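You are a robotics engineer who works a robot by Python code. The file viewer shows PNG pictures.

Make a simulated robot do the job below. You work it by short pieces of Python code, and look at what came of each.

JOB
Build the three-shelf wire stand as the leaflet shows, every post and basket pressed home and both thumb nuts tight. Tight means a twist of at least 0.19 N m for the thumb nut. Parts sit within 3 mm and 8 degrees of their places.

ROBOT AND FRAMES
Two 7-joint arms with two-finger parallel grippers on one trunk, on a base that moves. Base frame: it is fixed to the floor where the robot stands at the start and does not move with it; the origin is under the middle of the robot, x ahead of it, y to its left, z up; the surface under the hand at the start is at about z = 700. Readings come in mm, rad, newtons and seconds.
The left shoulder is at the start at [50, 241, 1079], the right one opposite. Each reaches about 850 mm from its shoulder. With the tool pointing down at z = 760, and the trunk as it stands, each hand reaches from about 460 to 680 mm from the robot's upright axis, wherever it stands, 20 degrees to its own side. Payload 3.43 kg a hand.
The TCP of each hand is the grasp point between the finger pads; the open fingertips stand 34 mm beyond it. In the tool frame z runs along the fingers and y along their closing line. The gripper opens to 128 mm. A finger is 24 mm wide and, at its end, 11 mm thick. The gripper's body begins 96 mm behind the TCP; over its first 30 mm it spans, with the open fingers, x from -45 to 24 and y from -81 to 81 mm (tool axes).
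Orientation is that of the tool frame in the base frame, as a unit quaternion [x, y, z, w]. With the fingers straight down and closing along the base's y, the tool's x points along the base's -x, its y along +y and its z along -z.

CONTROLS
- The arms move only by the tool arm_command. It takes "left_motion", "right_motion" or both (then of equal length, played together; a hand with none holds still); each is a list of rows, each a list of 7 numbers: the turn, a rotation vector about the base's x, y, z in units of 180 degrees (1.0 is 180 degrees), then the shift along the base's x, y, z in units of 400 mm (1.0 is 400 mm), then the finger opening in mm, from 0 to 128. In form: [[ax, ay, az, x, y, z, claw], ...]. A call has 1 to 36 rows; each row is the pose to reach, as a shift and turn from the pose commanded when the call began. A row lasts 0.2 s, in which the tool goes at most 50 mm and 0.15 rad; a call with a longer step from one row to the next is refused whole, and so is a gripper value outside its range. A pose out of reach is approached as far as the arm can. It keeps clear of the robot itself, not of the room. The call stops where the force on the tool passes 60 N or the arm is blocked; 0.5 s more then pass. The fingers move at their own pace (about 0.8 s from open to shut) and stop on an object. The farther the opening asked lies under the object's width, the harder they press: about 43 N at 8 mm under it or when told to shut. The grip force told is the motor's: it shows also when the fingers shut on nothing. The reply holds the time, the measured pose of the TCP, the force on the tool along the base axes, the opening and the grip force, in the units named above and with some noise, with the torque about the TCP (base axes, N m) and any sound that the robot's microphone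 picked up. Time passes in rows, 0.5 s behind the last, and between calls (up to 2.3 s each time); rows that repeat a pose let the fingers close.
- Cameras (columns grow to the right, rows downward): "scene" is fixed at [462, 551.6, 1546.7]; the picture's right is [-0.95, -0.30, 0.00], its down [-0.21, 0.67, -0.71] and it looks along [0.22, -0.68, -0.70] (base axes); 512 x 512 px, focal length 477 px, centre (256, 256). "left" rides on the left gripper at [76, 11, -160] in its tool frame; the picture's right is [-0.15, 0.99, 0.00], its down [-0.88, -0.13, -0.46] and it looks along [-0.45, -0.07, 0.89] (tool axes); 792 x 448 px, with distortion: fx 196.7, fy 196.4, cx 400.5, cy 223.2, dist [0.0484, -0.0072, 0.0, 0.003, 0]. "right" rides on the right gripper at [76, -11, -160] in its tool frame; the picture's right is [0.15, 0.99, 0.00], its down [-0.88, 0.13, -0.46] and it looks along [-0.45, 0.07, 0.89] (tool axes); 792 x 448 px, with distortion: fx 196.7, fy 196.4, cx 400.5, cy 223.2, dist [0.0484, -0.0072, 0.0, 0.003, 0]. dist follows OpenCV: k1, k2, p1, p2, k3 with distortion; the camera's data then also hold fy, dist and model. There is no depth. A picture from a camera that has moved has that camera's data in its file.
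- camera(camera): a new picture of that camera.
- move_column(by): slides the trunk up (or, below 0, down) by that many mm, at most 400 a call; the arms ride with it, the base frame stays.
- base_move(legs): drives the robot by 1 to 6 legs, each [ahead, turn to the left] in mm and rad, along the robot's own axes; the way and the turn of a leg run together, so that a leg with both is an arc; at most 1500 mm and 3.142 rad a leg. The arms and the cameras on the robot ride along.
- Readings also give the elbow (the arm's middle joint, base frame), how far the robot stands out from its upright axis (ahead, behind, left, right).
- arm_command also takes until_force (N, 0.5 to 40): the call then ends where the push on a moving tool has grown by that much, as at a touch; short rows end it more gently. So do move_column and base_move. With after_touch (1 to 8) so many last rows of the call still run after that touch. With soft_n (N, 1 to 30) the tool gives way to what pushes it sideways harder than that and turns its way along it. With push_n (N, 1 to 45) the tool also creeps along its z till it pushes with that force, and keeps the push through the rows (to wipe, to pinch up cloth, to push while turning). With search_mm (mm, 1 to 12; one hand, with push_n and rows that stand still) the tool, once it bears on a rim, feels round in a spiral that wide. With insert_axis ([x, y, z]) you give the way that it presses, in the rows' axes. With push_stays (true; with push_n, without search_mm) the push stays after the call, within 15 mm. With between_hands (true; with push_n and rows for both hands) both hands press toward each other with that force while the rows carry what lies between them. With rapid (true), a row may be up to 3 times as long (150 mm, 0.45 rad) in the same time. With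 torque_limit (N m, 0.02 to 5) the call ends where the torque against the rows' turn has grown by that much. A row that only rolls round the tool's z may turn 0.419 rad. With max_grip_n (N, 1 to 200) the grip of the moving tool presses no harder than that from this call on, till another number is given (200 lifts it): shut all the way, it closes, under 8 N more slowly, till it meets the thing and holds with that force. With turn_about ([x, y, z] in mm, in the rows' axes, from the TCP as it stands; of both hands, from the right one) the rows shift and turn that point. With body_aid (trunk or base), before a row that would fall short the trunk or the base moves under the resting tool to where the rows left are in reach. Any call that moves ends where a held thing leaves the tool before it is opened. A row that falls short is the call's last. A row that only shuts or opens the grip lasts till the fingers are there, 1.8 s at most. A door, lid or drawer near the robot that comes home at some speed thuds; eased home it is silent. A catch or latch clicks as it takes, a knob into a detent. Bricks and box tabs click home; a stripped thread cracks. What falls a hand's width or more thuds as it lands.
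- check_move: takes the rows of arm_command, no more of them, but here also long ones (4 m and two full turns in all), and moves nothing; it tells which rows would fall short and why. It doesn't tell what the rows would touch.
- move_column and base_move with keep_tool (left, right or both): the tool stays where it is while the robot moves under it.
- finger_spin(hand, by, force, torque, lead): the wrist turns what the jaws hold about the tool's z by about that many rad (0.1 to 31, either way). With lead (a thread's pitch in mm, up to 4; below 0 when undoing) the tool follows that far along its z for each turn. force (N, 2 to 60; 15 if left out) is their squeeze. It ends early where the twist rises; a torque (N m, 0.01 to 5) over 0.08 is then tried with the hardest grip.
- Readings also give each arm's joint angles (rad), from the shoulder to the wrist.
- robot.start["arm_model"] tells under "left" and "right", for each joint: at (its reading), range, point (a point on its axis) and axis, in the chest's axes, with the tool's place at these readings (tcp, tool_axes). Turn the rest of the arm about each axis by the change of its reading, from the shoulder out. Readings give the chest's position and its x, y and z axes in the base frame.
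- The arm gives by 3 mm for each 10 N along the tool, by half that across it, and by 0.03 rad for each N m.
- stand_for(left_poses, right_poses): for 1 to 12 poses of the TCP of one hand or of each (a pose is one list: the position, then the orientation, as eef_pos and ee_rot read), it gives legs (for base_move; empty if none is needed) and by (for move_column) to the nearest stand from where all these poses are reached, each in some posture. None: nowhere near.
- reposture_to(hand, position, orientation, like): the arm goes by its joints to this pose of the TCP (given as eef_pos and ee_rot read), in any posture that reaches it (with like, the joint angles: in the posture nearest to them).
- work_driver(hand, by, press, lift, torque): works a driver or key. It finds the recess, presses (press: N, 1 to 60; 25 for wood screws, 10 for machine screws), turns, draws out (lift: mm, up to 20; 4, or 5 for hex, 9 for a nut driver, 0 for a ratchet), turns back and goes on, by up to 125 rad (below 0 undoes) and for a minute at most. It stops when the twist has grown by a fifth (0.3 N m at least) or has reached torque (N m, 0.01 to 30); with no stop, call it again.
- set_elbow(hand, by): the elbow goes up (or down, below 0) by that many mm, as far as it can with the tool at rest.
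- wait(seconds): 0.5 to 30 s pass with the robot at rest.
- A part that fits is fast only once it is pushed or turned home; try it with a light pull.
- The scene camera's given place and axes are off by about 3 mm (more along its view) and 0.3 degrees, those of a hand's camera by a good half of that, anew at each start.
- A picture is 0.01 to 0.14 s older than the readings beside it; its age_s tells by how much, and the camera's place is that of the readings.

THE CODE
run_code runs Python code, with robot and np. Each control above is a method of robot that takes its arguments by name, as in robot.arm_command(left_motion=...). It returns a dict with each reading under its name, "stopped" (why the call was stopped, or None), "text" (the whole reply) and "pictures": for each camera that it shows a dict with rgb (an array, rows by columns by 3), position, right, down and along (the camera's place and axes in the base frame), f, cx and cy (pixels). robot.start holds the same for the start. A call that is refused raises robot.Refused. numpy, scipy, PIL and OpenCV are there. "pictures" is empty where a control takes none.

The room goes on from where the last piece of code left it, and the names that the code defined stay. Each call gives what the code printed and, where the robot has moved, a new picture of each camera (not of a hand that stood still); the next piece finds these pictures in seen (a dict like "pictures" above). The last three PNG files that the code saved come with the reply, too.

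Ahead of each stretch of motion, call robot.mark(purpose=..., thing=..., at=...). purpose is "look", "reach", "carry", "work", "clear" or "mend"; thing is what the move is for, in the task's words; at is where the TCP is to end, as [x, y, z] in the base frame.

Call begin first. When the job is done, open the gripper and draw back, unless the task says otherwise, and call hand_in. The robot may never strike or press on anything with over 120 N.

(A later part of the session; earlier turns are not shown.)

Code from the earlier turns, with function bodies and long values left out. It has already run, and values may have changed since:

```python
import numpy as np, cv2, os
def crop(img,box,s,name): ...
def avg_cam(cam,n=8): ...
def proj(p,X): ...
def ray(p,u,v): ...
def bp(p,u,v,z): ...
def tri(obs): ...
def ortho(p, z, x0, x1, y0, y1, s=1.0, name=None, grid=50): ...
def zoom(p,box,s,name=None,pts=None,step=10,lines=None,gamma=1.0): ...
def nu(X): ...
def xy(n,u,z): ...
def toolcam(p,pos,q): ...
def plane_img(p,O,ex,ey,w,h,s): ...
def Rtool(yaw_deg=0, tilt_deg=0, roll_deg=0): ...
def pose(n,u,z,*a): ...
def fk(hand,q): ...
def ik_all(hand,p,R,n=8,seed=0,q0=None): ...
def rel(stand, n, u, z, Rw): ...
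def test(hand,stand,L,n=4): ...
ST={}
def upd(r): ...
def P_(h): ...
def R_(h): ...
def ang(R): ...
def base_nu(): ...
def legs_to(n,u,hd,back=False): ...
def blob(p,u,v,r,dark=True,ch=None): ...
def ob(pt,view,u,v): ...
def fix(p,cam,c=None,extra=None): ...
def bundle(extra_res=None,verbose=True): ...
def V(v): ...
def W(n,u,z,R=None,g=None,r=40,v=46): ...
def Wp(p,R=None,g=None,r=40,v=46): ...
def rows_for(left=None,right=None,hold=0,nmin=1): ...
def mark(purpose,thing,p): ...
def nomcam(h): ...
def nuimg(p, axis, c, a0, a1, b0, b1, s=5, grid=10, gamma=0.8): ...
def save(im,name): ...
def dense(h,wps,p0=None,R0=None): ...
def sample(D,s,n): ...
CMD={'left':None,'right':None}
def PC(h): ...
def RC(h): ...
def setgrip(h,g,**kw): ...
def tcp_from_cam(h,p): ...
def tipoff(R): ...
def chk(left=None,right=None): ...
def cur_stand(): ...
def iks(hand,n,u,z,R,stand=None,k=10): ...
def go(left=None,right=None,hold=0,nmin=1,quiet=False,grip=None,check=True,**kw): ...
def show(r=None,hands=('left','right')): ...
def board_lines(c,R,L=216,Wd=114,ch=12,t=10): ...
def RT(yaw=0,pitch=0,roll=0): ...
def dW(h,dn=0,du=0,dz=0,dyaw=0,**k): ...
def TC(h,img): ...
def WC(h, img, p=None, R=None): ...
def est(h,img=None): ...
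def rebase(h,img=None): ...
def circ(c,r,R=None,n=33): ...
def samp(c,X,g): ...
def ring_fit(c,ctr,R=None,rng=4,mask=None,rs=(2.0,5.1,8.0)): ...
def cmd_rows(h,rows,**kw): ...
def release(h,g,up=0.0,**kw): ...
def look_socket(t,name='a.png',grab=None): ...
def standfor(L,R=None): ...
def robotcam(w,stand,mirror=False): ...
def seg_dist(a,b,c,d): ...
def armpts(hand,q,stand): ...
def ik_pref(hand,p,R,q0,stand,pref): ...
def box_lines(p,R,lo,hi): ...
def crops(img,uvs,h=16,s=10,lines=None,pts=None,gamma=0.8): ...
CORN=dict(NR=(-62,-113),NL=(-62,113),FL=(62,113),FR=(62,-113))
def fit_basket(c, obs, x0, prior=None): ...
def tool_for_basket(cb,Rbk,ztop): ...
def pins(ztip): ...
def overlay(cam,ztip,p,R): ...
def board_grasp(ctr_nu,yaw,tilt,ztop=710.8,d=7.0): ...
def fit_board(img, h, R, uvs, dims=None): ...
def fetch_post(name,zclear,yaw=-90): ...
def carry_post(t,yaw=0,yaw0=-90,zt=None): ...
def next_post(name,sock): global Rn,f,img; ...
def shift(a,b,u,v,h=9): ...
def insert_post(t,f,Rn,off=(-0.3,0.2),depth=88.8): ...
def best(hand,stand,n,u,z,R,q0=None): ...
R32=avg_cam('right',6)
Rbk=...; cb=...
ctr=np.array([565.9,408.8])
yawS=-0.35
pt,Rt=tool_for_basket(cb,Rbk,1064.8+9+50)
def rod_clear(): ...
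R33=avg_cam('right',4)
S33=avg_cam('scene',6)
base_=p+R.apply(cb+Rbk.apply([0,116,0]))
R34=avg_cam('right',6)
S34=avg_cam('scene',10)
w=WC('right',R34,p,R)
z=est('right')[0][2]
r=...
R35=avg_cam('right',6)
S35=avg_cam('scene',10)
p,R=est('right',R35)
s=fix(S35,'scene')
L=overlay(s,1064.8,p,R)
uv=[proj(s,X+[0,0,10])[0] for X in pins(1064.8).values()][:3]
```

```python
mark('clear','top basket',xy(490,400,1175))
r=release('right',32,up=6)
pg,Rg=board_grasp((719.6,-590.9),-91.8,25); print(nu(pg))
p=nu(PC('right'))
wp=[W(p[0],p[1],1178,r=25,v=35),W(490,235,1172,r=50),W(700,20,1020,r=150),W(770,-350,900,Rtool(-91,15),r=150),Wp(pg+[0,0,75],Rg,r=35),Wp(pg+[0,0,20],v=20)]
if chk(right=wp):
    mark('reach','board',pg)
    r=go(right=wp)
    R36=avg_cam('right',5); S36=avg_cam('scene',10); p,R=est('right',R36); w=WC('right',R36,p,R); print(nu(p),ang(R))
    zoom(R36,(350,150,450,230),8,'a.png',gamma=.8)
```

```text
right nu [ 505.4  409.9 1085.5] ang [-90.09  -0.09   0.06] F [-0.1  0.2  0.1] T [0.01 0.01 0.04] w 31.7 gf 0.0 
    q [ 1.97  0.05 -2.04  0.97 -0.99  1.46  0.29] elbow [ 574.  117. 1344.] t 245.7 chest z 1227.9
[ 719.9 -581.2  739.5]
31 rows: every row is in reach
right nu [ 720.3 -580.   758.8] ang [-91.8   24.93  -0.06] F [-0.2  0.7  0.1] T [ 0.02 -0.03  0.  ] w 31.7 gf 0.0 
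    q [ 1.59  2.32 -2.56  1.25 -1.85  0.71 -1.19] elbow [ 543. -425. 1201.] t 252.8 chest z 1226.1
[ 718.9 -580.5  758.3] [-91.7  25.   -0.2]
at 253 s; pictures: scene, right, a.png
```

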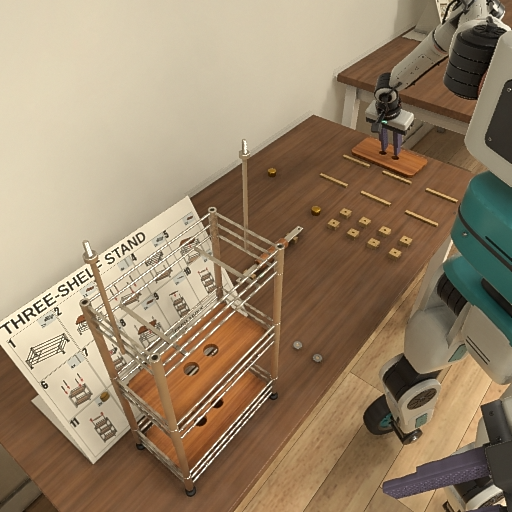

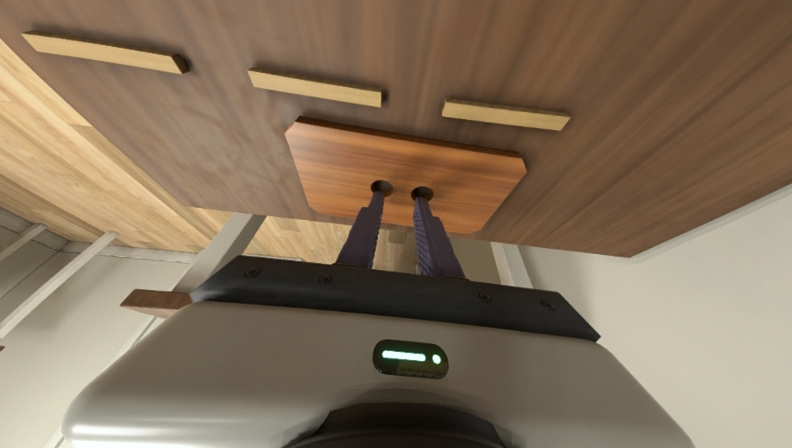

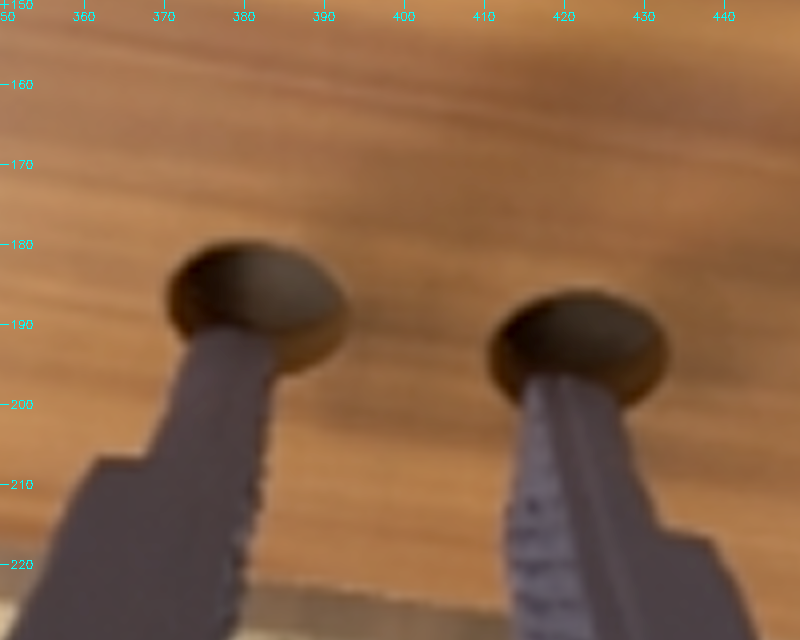

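```python
h1=nu(bp(w,381.7,188.0,710.8)); h2=nu(bp(w,421.8,193.8,710.8)); cc=(h1+h2)/2; print(h1,h2)
CMD['right']=(p,RC('right'))
pg,Rg=board_grasp(cc,-91.9,25,d=6.8)
r=go(right=[Wp(pg+[0,0,10],Rg,r=2,v=5),Wp(pg,v=4)],until_force=6)
assert not r['stopped']
r=setgrip('right',0,max_grip_n=30)
R37=avg_cam('right',5); p,R=est('right',R37); print(nu(p),ang(R))
zoom(R37,(260,110,550,270),5,'a.png',gamma=.8,step=20)
```

```text
[ 698.5 -589.8  710.8] [ 742.8 -591.3  710.8]
right nu [ 721.8 -581.4  739.8] ang [-91.89  24.83  -0.4 ] F [0.2 0.2 0.9] T [-0.02  0.    0.05] w 31.7 gf 0.1 
    q [ 1.73  2.36 -2.57  1.19 -1.93  0.76 -1.23] elbow [ 533. -427. 1179.] t 254.3 chest z 1227.1
right nu [ 721.9 -581.3  739.8] ang [-91.75  25.06  -0.3 ] F [-0.7  0.8 -0.3] T [-0.07 -0.02  0.02] w 18.3 gf 24.0 
    q [ 1.73  2.36 -2.57  1.19 -1.93  0.76 -1.23] elbow [ 533. -427. 1179.] t 256.3 chest z 1227.1
[ 721.3 -580.9  739.8] [-91.7  25.   -0.2]
at 256 s; pictures: scene, right, a.png
```

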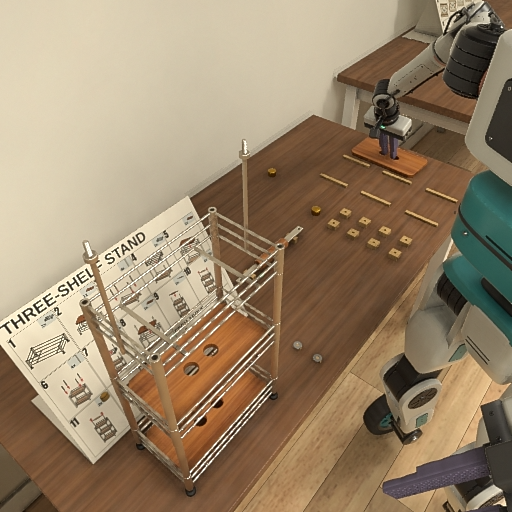

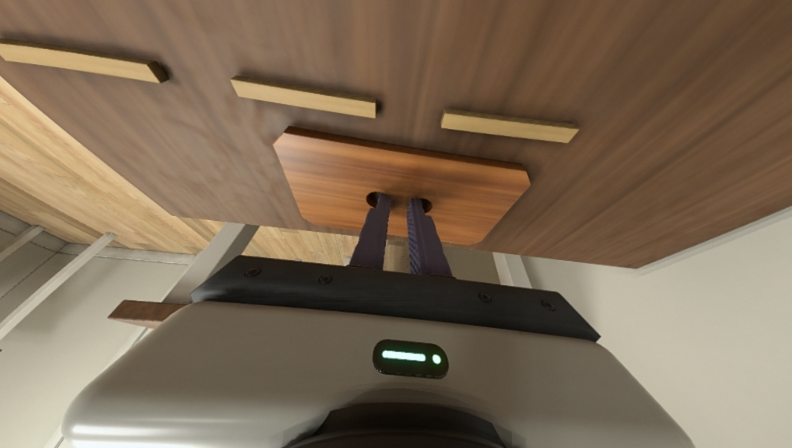

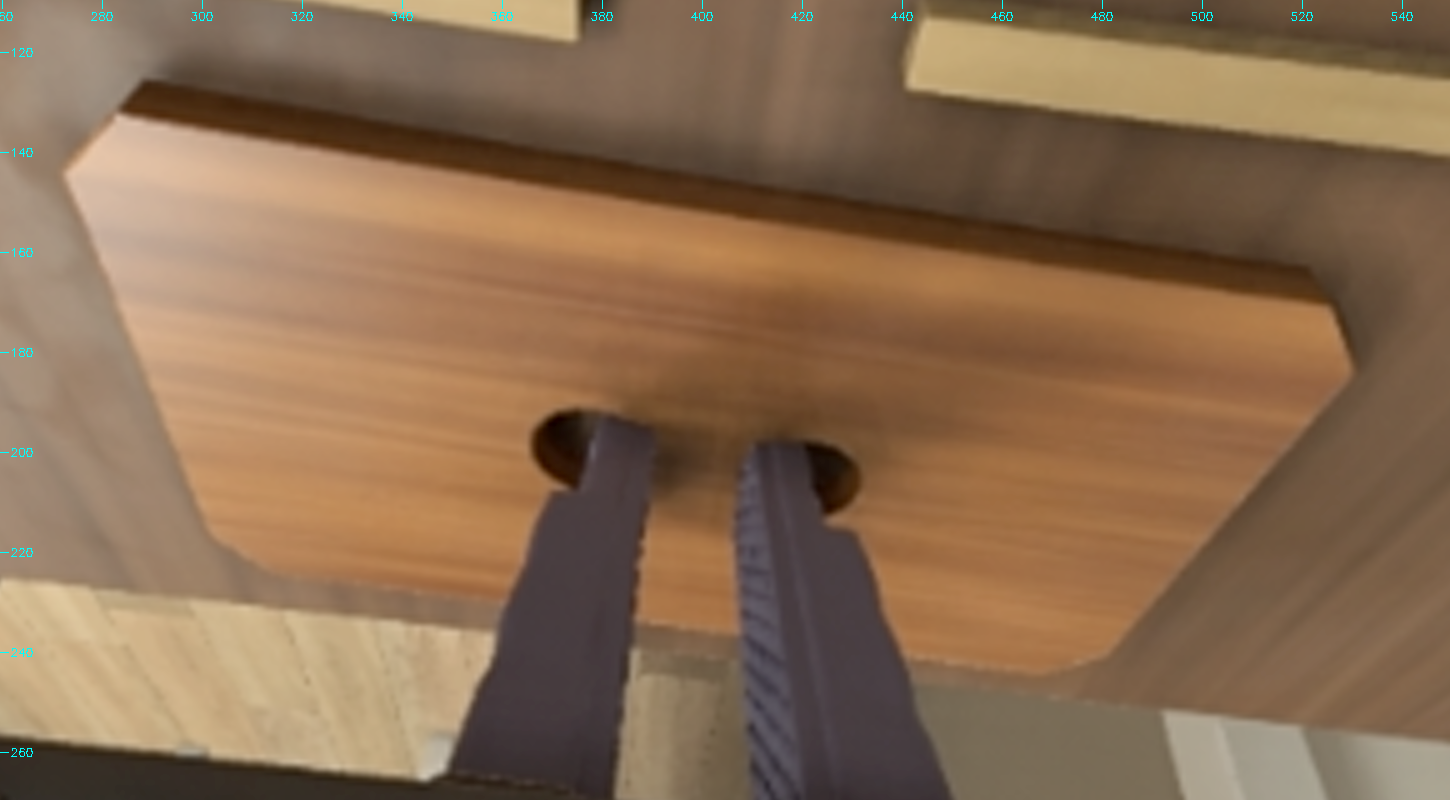

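```python
uvb={(-1,-1,0):(282.7,132.0),(-1,-1,1):(272.3,144.3),(1,-1,1):(302,217),(1,-1,0):(315,224.5),(-1,1,0):(525.3,170.3),(-1,1,1):(530.4,184.3),(1,1,1):(481.5,240.8),(1,1,0):(468,244.2)}
bc,bR=fit_board(R37,'right',R,uvb,dims=(218.4,115.6,12.1))
CMD['right']=(p,RC('right')); pn=nu(p)
Rt=RT(yawS)*bR.inv(); pt=xy(565.9,408.8,1101+10+9)-Rt.apply(bc); print(nu(pt),ang(Rt))
mark('carry','board',pt)
r=go(right=[W(pn[0],pn[1],770,r=10,v=15),W(pn[0]+5,pn[1]+20,880,r=70,v=40),W(745,-390,950,Rtool(-70,25),v=40)])
legs=legs_to(205,62,70); print(legs)
r=upd(robot.base_move(legs=legs)); CMD['left']=CMD['right']=None; show(r); print(cur_stand())
R38=avg_cam('right',4); print([shift(R37,R38,*uv,h=10) for uv in ((372,199),(427,206))]); rebase('right',R38)
wp=[W(770,-100,1050,Rtool(-40,25),r=100),W(600,130,1160,Rt,r=70),W(465,200,1165,r=50),W(465,408,1160,r=25),Wp(pt+xy(-78,0,0),v=20)]
chk(right=wp)
```

```text
board in yaw frame [ 10.28   0.33 -29.05] rot deg [ 0.13 -0.37 -0.08] dims [218.5 116.5  12.5] res 0.3574471232852545
[ 555.8  408.6 1149.1] [-0.2 24.6 -0.3]
right nu [ 745.3 -387.2  951.1] ang [-69.71  24.99  -0.18] F [-0.6 -0.  -2.6] T [ 0.01  0.01 -0.01] w 18.3 gf 24.1 
    q [ 0.72  2.48 -1.73  2.15 -1.85  0.84 -0.95] elbow [ 542. -373. 1397.] t 259.0 chest z 1226.8
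[[0.0, 0.4603730030419775], [128.49017931611496, 0.0], [0.0, -0.3031616695647559]]
left nu [ 135.3  580.7 1038.7] ang [42.96 40.   -0.02] F [ 0.3 -0.3 -0.3] T [ 0.02 -0.02  0.  ] w 32.3 gf 0.0 
    q [ 2.    1.34 -2.07  2.31  1.19 -0.85  0.65] elbow [-255.  378. 1256.] t 262.7 chest z 1227.1
right nu [ 796.6 -169.3  951. ] ang [-60.91  25.05  -0.14] F [ 0.4 -0.1 -1.4] T [-0.02 -0.02  0.02] w 18.3 gf 24.2 
    q [ 0.72  2.48 -1.73  2.15 -1.85  0.84 -0.95] elbow [ 588. -185. 1402.] t 262.7 chest z 1227.1
(np.float64(203.79993230530854), np.float64(66.23464042592559), np.float64(70.01027587687348), np.float64(1227.1))
[(array([-1.3,  1. ], dtype=float32), 0.79), (array([1.2, 1.7], dtype=float32), 0.71)]
19 rows: right hand would fall short: row 2, 3, 4, 5, 6, 7, 8, 9, 10, 11, 12, 13, 14, 15, 16, 17, 18, 19 (row 2: joint 2 at its end (1 is at the shoulder); short by 20.0 mm and 0.052 rad; another posture of the arm reaches the last pose; with body_aid the robot looks for a place from which the rows are in reach)
at 263 s; pictures: scene, right, left
```

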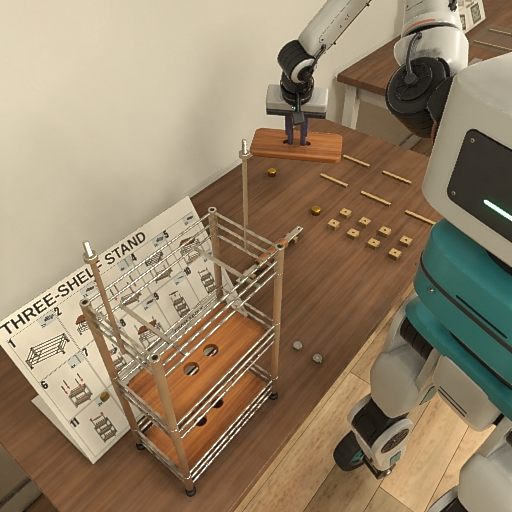

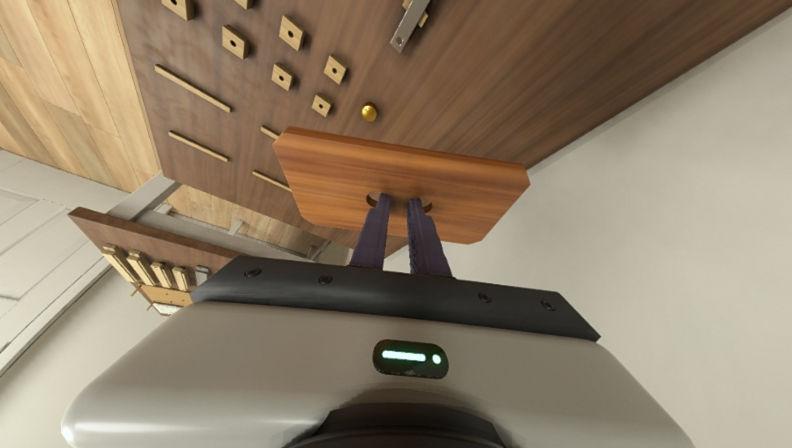

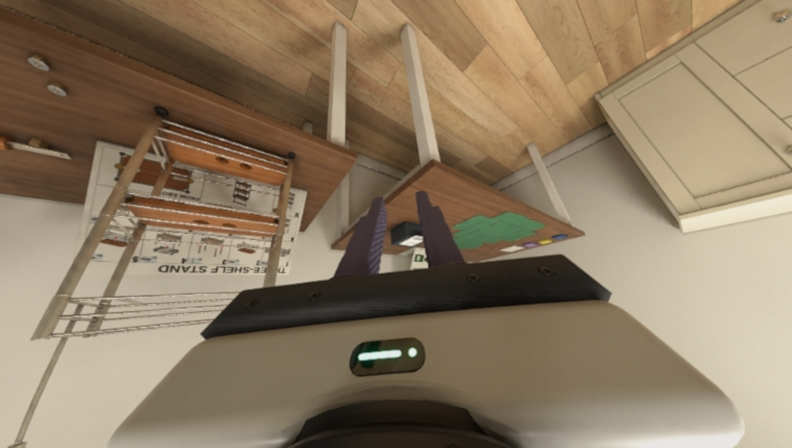

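```python
print(nu(P_('right')))
ent=pt+xy(85,0,4)
for nm,wp in dict(
  a=[W(880,-50,1040,Rtool(-25,25),r=100),W(830,220,1195,Rt,r=120),W(720,408.6,1190,r=35),Wp(ent,v=20),Wp(pt,v=10)],
  b=[W(900,-50,1030,Rtool(-15,25),r=100),W(860,220,1195,Rtool(15,25),r=120),W(720,408.6,1190,Rt,r=35),Wp(ent,v=20),Wp(pt,v=10)]).items():
    print(nm); chk(right=wp)
print(best('right',cur_stand(),*nu(pt),Rt)); print(best('right',cur_stand(),830,220,1195,Rt))
zoom(R38,(260,110,550,270),4,'a.png',gamma=.8,step=20,lines=[proj(TC('right',R38),l) for l in board_lines(bc,bR,218.4,115.6,12.1)])
```

```text
[ 796.6 -169.3  951. ]
a
29 rows: every row is in reach
b
31 rows: every row is in reach
0.40 [ 2.39  0.48 -2.14  1.83 -1.21  1.61 -0.83]
0.00 [ 2.96  1.43 -2.45  1.9  -1.72  2.01 -1.66]
at 263 s; pictures: scene, a.png
```

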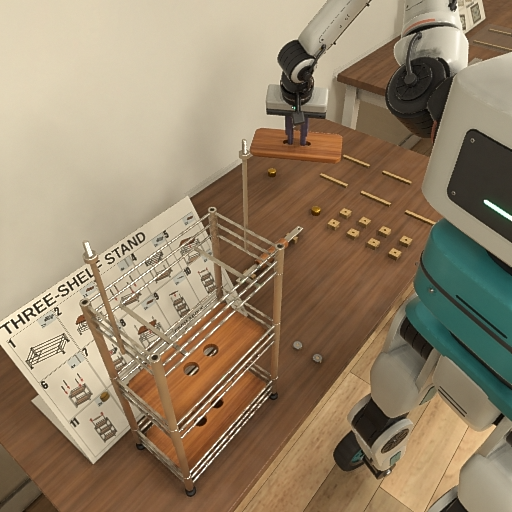

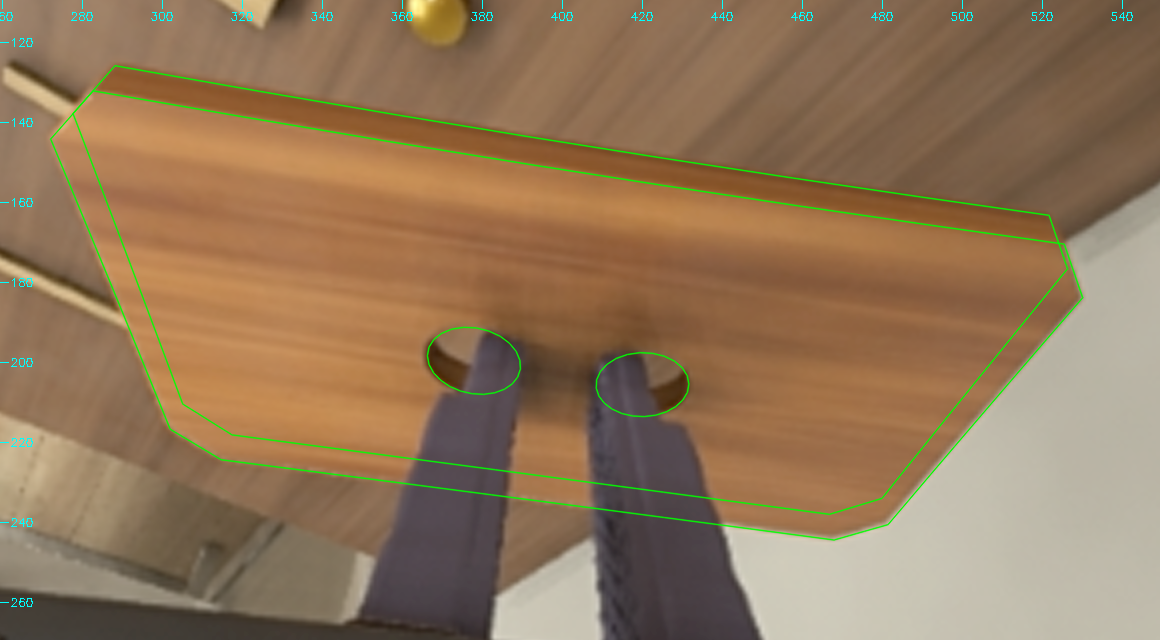

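```python
r=go(right=[W(880,-50,1045,Rtool(-25,25),r=100),W(830,220,1195,Rt,r=120),W(720,408.6,1190,r=35),Wp(ent,v=20)])
R39=avg_cam('right',6); S39=avg_cam('scene',8); p,R=est('right',R39); w=WC('right',R39,p,R); print(nu(p),ang(R))
RODS={s_:xy(ctr[0],ctr[1],1101)+RT(yawS).apply([0,s_*115.8,0]) for s_ in (-1,1)}
def arm_rod_clear():
    q=np.array(ST['right_joint angles']); pts,tp=armpts('right',q,cur_stand())
    return [round(seg_dist(pts[3],pts[5],RODS[s_],RODS[s_]+[0,0,139])) for s_ in (-1,1)]
print(arm_rod_clear())
for k,v in CORN.items():
    X=ring_fit(w,xy(ctr[0],ctr[1],1100.8)+RT(yawS).apply([*v,0]),RT(),rng=2.5); print(k,nu(X))
print('board centre',nu(p+R.apply(bc)))
L=[proj(w,l) for l in board_lines(p+R.apply(bc),R*bR,218.4,115.6,12.1)[:2]]+[proj(w,circ(xy(ctr[0],ctr[1],1100.8)+RT(yawS).apply([*v,0]),6.5)) for v in CORN.values()]+[proj(w,np.linspace(X,X+[0,0,100],20)) for X in RODS.values()]
zoom(R39,(100,0,700,270),2.5,'a.png',gamma=.8,step=20,lines=L)
```

```text
right nu [ 640.9  408.1 1152.7] ang [-0.45 24.67 -0.62] F [-1.1  0.2 -0.9] T [-0.    0.01 -0.02] w 18.3 gf 23.9 
    q [-0.76  2.49  0.95  1.77 -1.34  1.65 -1.02] elbow [ 675.  145. 1403.] t 267.1 chest z 1226.6
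[ 640.5  408.6 1153.2] [-0.3 24.7 -0.7]
[144, 173]
NR [ 501.9  295.1 1100.8]
NL [ 503.3  523.3 1100.8]
FL [ 631.5  519.4 1100.8]
FR [ 624.2  293.9 1100.8]
board centre [ 650.6  408.7 1124.1]
at 267 s; pictures: scene, right, a.png
```

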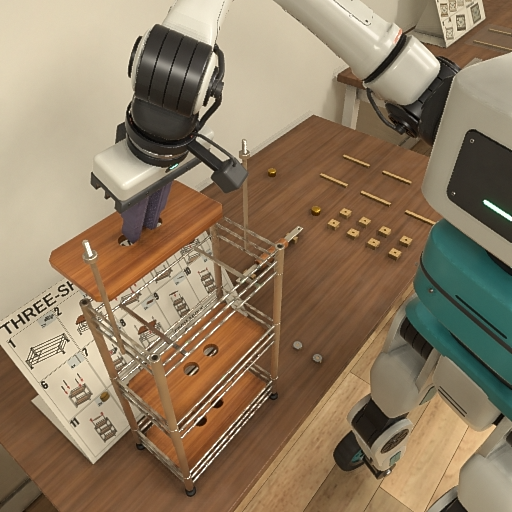

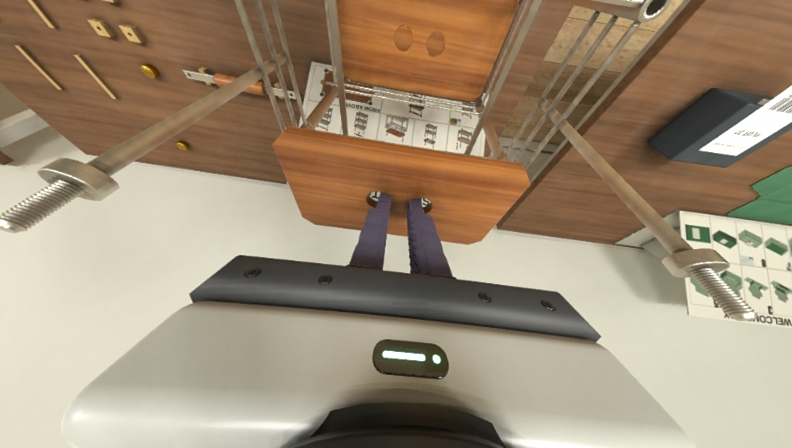

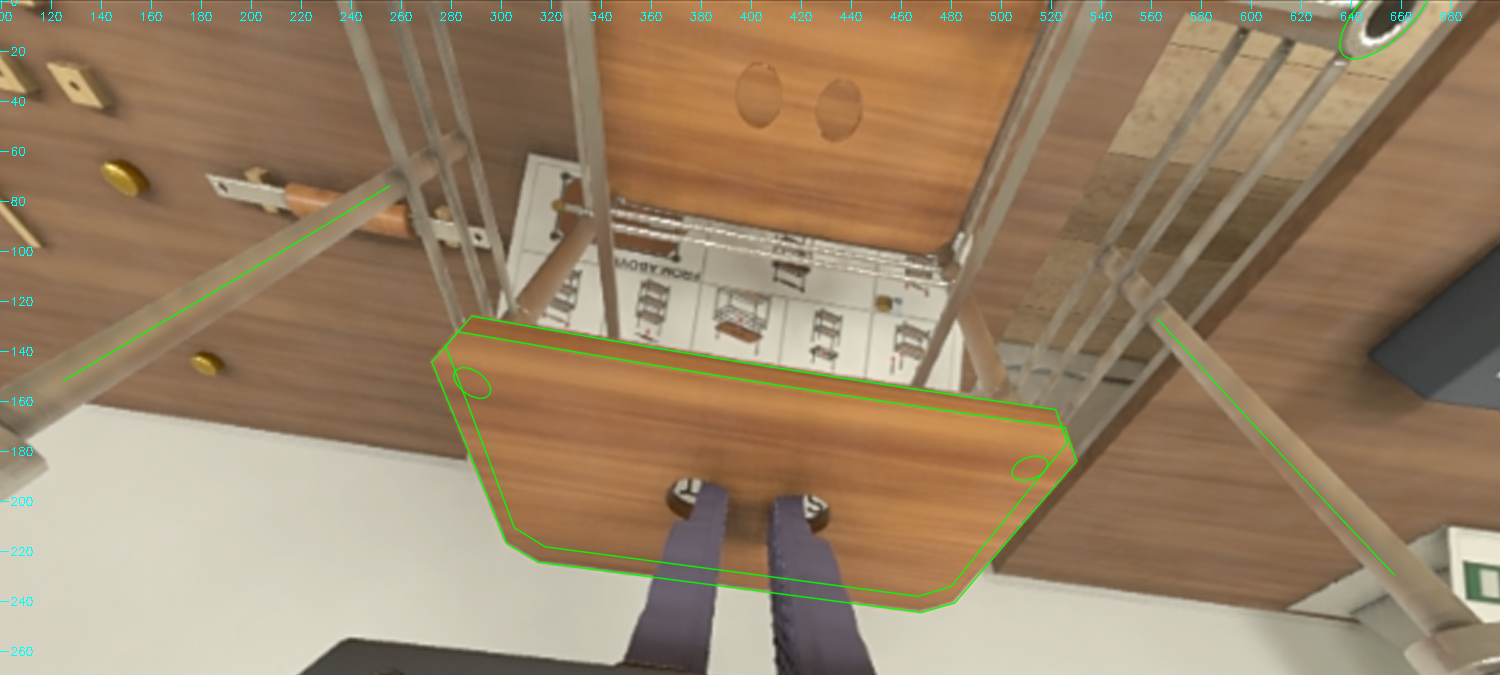

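```python
CMD['right']=(p,RC('right'))
chk(right=[Wp(pt,v=12,r=3),Wp(pt+[0,0,-56],v=10)])
chk(right=[Wp(pt,v=12,r=3)])
out=iks('right',*nu(pt+[0,0,-54]),Rt,k=14)
```

```text
15 rows: every row is in reach
9 rows: every row is in reach
  0.43 [ 2.25  0.5  -2.11  1.89 -1.34  1.57 -0.73] elbow [ 651.  196. 1394.]
  0.00 [-1.08  2.57  1.25  1.89 -1.46  1.75 -0.7 ] elbow [ 674.  205. 1349.]
  0.00 [-1.08  2.57  1.25  1.89  1.68 -1.75  2.45] elbow [ 674.  205. 1349.]
at 267 s; pictures: scene
```

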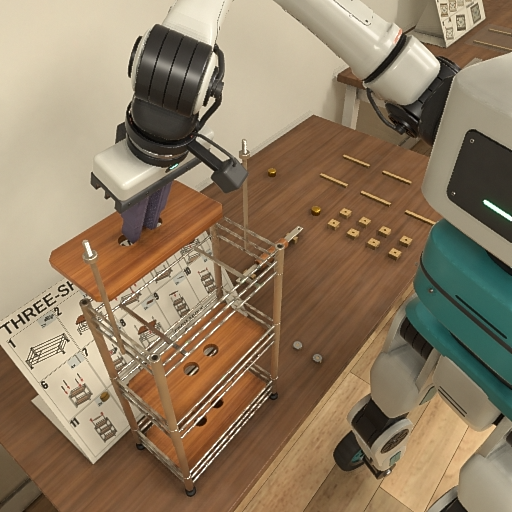

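```python
r=go(right=[Wp(pt,Rt,v=5)],until_force=3)
R40=avg_cam('right',6); p,R=est('right',R40); w=WC('right',R40,p,R); print(nu(p),ang(R),arm_rod_clear())
Q={}
for k in ('NR','NL'):
    Q[k]=nu(ring_fit(w,xy(ctr[0],ctr[1],1100.8)+RT(yawS).apply([*CORN[k],0]),RT(),rng=2.5)); print(k,Q[k])
yw=-np.degrees((Q['NL'][0]-Q['NR'][0])/226); print('basket centre',(Q['NR']+Q['NL'])/2+[62,62*np.radians(yw),0],'yaw',yw,'len',np.linalg.norm(Q['NL']-Q['NR']))
print('board centre',nu(p+R.apply(bc)),(RT(0).inv()*R*bR).as_euler('zyx',degrees=True))
L=[proj(w,l) for l in board_lines(p+R.apply(bc),R*bR,218.4,115.6,12.1)[:2]]+[proj(w,circ(xy(*Q[k]),6.5)) for k in Q]
zoom(R40,(230,85,580,265),4.3,'a.png',gamma=.8,step=20,lines=L)
```

```text
right nu [ 556.7  408.  1149.2] ang [-0.35 24.66 -0.53] F [-0.4  0.7 -1.5] T [-0.    0.03  0.03] w 18.3 gf 24.3 
    q [-1.04  2.56  1.36  1.83 -1.41  1.88 -0.75] elbow [ 672.  199. 1359.] t 271.4 chest z 1227.3
[ 556.1  407.7 1149.1] [-0.3 24.6 -0.5] [123, 199]
NR [ 501.9  296.8 1100.8]
NL [ 502.9  522.6 1100.8]
basket centre [ 564.4  409.4 1100.8] yaw -0.24858936394359663 len 225.79791241103092
board centre [ 566.2  407.8 1120. ] [-0.5 -0.  -0.2]
at 271 s; pictures: scene, right, a.png
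```

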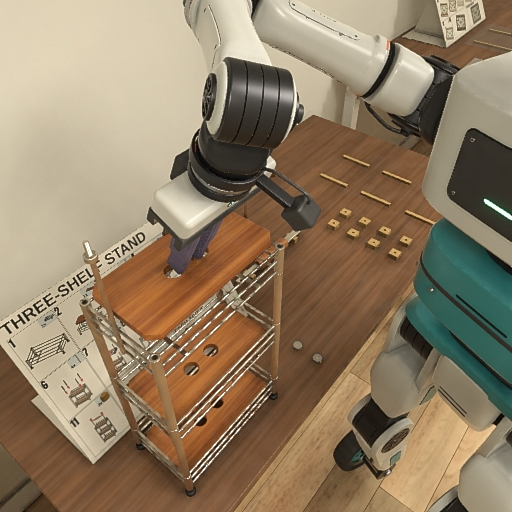

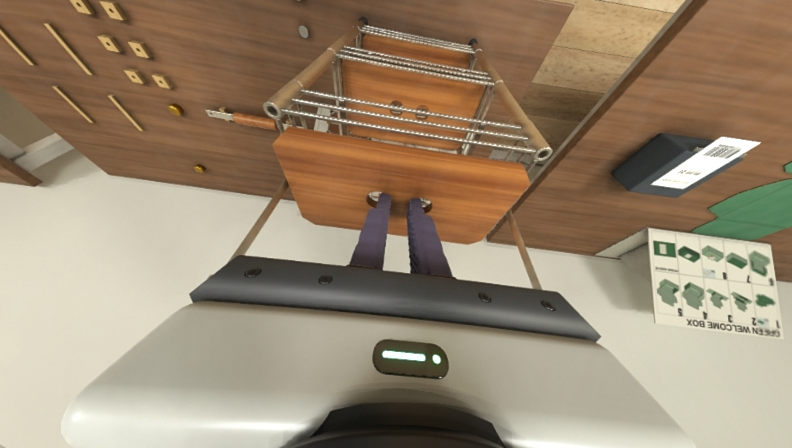

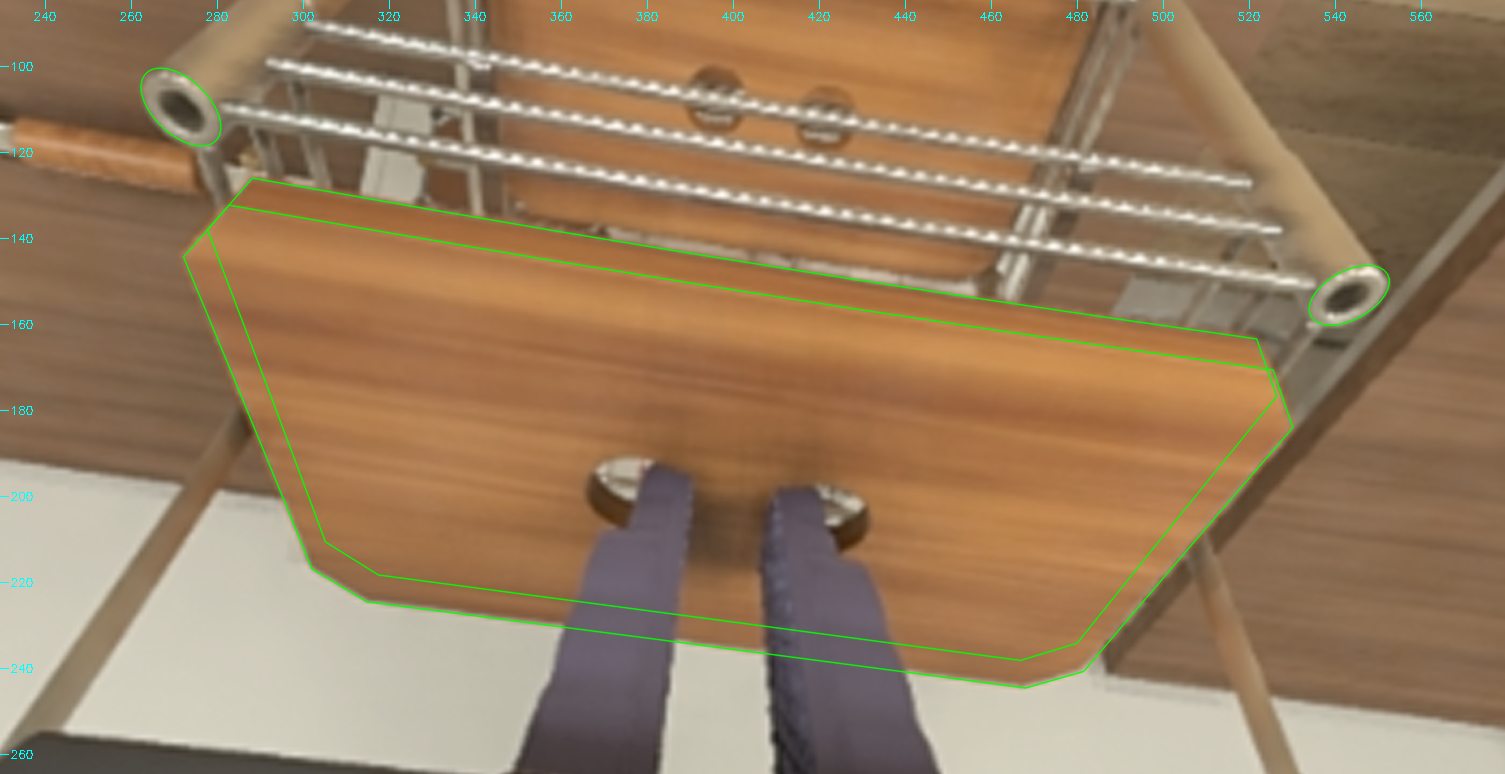

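```python
CMD['right']=(p,RC('right'))
r=go(right=[dW('right',-1.5,1.6,-5,0.2,v=4,r=2),dW('right',-1.5,1.6,-47,0.2,v=5,r=1),dW('right',-1.5,1.6,-56,0.2,v=2.5)],until_force=2.5)
R41=avg_cam('right',4); p,R=est('right',R41); print('board top',nu(p+R.apply(bc)),arm_rod_clear())
zoom(R41,(210,105,600,275),3.8,'a.png',gamma=.8,step=20)
```

```text
STOPPED: stopped in row 15 (right hand): the force on the tool changed by as much as was asked; the commanded pose now lies on the row's line, as far along as the tool got
  > stopped in row 15 (right hand): the force on the tool changed by as much as was asked; the commanded pose now lies on the row's line, as far along as the tool got
right nu [ 556.2  410.8 1097.5] ang [-0.03 24.87 -0.44] F [ 0.1 -0.4 -0.9] T [ 0.07 -0.1  -0.03] w 18.3 gf 24.6 
    q [-1.12  2.56  1.31  1.89 -1.48  1.8  -0.7 ] elbow [ 674.  211. 1338.] t 274.9 chest z 1225.3
board top [ 565.4  410.9 1068. ] [87, 173]
at 275 s; pictures: scene, right, a.png
```

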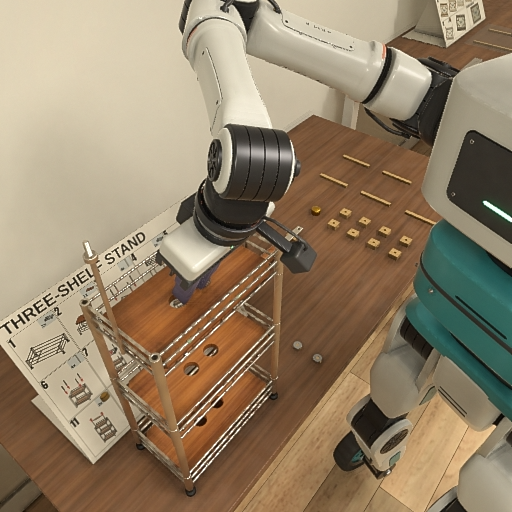

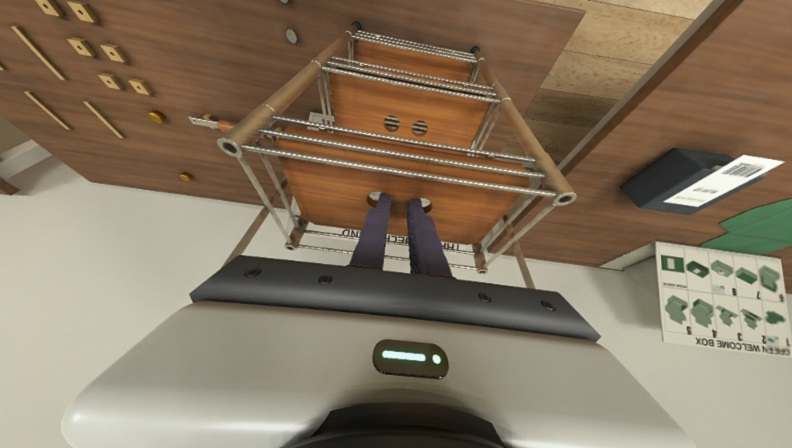

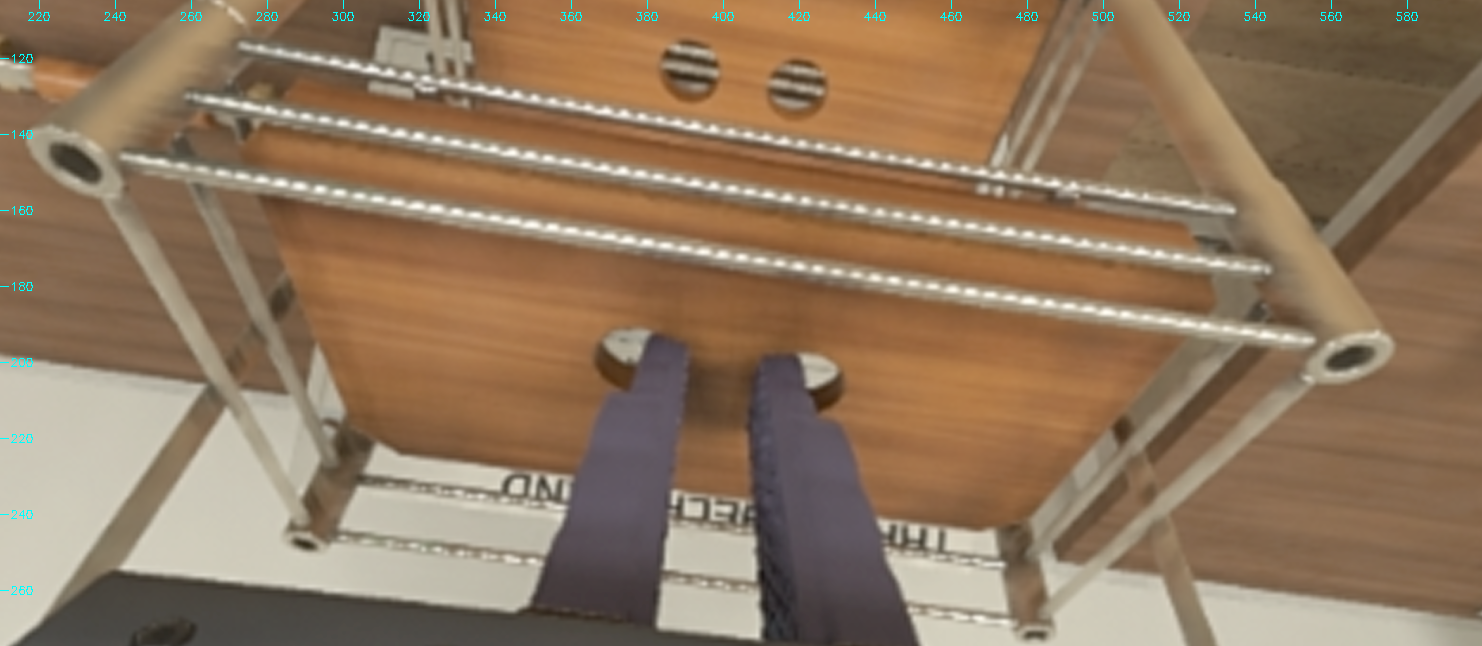

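```python
mark('clear','board',xy(720,409,1190))
r=release('right',30,max_grip_n=200)
p=nu(PC('right'))
wp=[W(p[0],p[1],1165,r=25,v=30),W(730,409,1195,r=40,g=50),W(820,150,1150,Rtool(-15,15),r=110),W(800,-20,950,Rtool(-60,0),r=80),W(735.4,-1.7,830,Rtool(-90.4),r=25),W(735.4,-1.7,795,v=15)]
if chk(right=wp):
    mark('reach','handle',xy(735.4,-1.7,739))
    r=go(right=wp)
    R42=avg_cam('right',6); S42=avg_cam('scene',10); p,R=est('right',R42); w=WC('right',R42,p,R); print(nu(p),ang(R))
    save(nuimg(w,'z',720.5,-135,135,700,770,s=5.5),'a.png')
```

```text
right nu [ 554.3  411.3 1097.4] ang [-0.03 24.87 -0.44] F [-0.4 -0.3 -0.6] T [0.03 0.01 0.05] w 30.5 gf 0.0 
    q [-1.12  2.57  1.31  1.88 -1.48  1.79 -0.7 ] elbow [ 674.  211. 1338.] t 275.7 chest z 1225.3
25 rows: every row is in reach
right nu [735.7  -1.8 794.2] ang [-90.76  -0.03  -0.25] F [ 0.1 -0.2 -0.1] T [ 0.02  0.04 -0.02] w 50.0 gf 0.0 
    q [ 1.04  2.02 -2.04  2.06 -1.87  0.63 -0.21] elbow [ 681. -169. 1273.] t 281.7 chest z 1224.5
[735.7  -1.9 794.1] [-90.7  -0.2  -0.2]
at 282 s; pictures: scene, right, a.png
```

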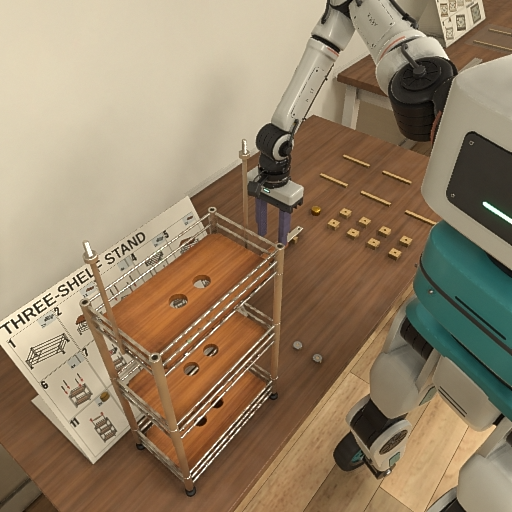

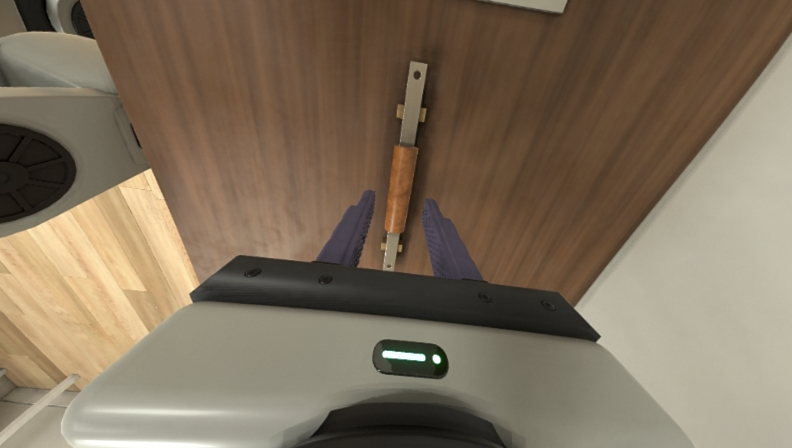

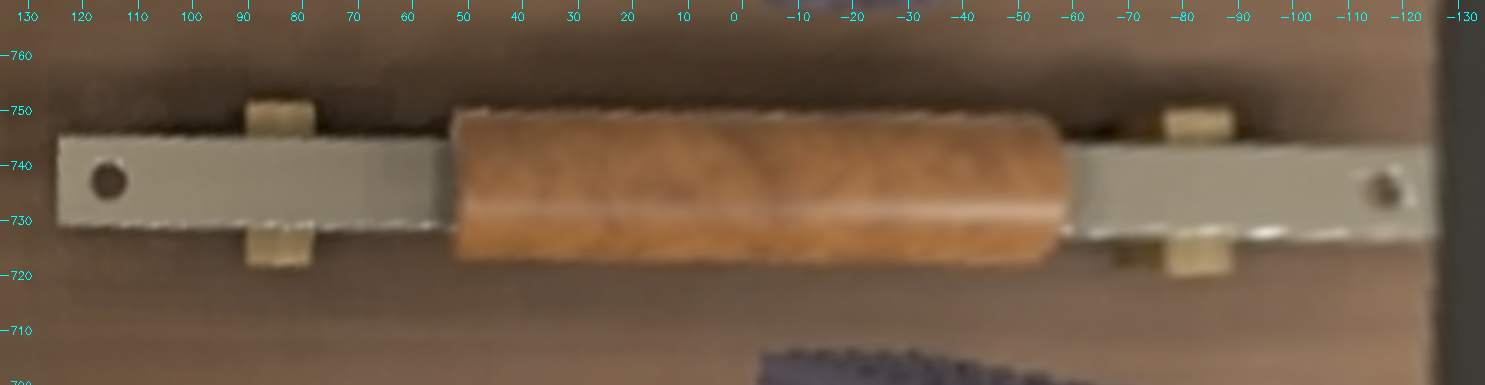

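```python
r=robot.camera(camera='right'); 
from PIL import Image
Image.fromarray(r['pictures']['right']['rgb']).save('r0.png')
r=robot.camera(camera='scene'); Image.fromarray(r['pictures']['scene']['rgb']).resize((1024,1024),Image.LANCZOS).save('s0.png')
print(r['text'])
```

```text
taken
at 282 s; pictures: r0.png, s0.png
```

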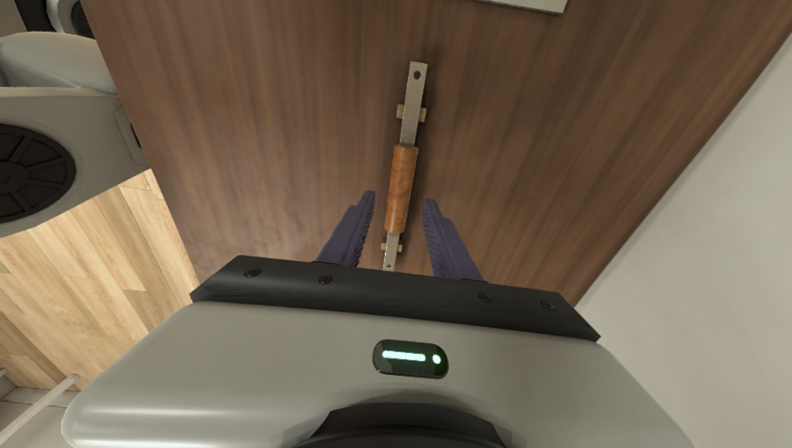

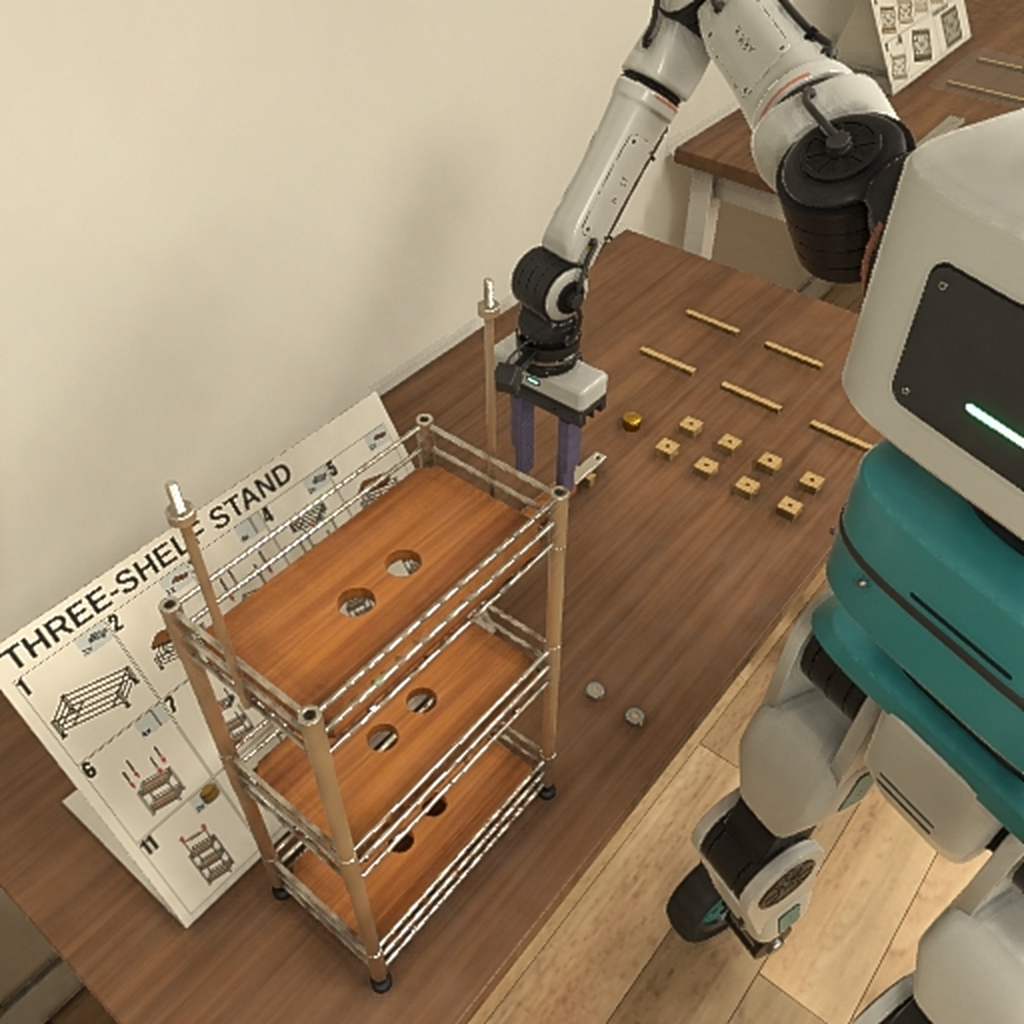

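```python
ims=[robot.camera(camera='right')['pictures']['right'] for i in range(8)]
ps=np.array([tcp_from_cam('right',i)[0] for i in ims]); print(nu(ps.mean(0)),ps.std(0), nu(P_('right')), nu(PC('right')),ang(RC('right')))
img=avg_cam('right',8); p,R=est('right',img); w=WC('right',img,p,R)
print(nu(p),ang(R))
save(nuimg(w,'z',720.5,-140,140,706,766,s=5),'a.png')
H=[xy(737.0,115.2,720.5),xy(735.3,-116.6,720.5)]
save(zoom(img,(360,40,450,290),4,pts=proj(w,H),gamma=0.8),'b.png')
```

```text
[735.7  -2.1 793.9] [0. 0. 0.] [735.7  -1.8 794.2] [735.4  -1.7 795. ] [-90.4  -0.    0. ]
[735.7  -1.9 794.1] [-90.7  -0.2  -0.2]
at 282 s; pictures: a.png, b.png
```

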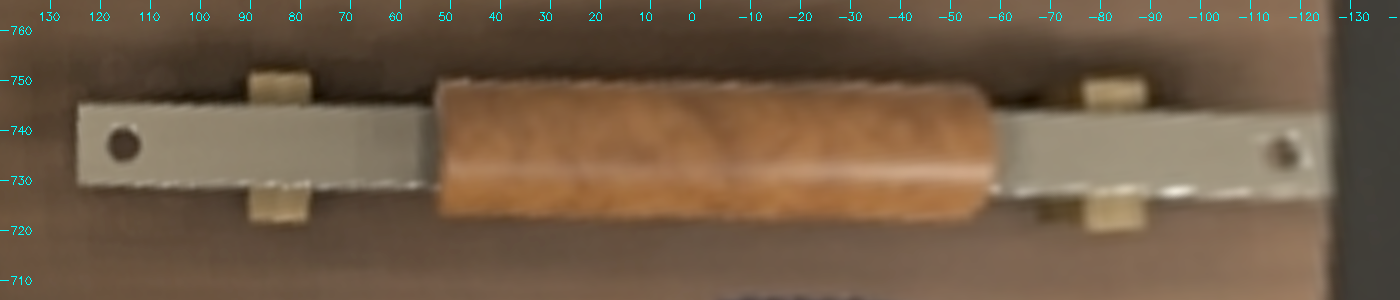

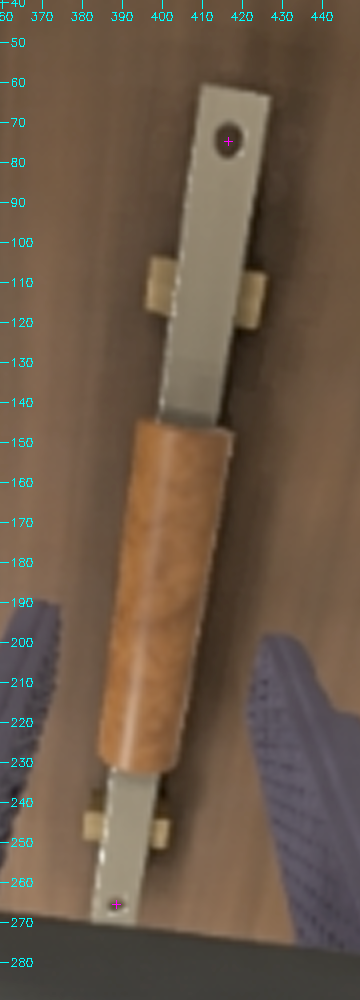

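```python
Rh=Rtool(-90.4)
path=[W(736.2,-0.7,739,Rh,50,r=0),W(736.2,-0.7,800,Rh,50,r=30),W(850,-20,1020,Rh,50,r=80),W(830,220,1215,Rh,50,r=90),W(720,409,1285,Rh,50,r=60),W(565.5,409,1285,Rh,50,r=0)]
chk(right=path)
for wp in path: 
    n,u,z=nu(wp['p']); print(np.round([n,u,z]),best('right',cur_stand(),n,u,z,Rh))
print(cur_stand())
```

```text
24 rows: every row is in reach
[736.  -1. 739.] 0.59 [ 0.68  1.78 -1.91  1.92 -2.03  0.39  0.07]
[736.  -1. 800.] 0.44 [ 0.9   2.   -1.93  2.07 -1.86  0.58 -0.18]
[ 850.  -20. 1020.] 0.31 [ 1.34  2.25 -1.41  1.82 -1.43  1.52 -0.77]
[ 830.  220. 1215.] 0.00 [ 2.92  1.28 -2.49  1.45 -1.31  2.01 -0.27]
[ 720.  409. 1285.] 0.13 [ 2.47  0.64 -2.26  1.02 -0.95  1.88 -0.12]
[ 565.  409. 1285.] 0.23 [ 2.56  0.56 -2.14  1.39 -0.8   1.78  0.33]
(np.float64(204.3817650139475), np.float64(66.67221407590675), np.float64(69.98170201172574), np.float64(1224.5))
at 282 s; pictures: scene
```

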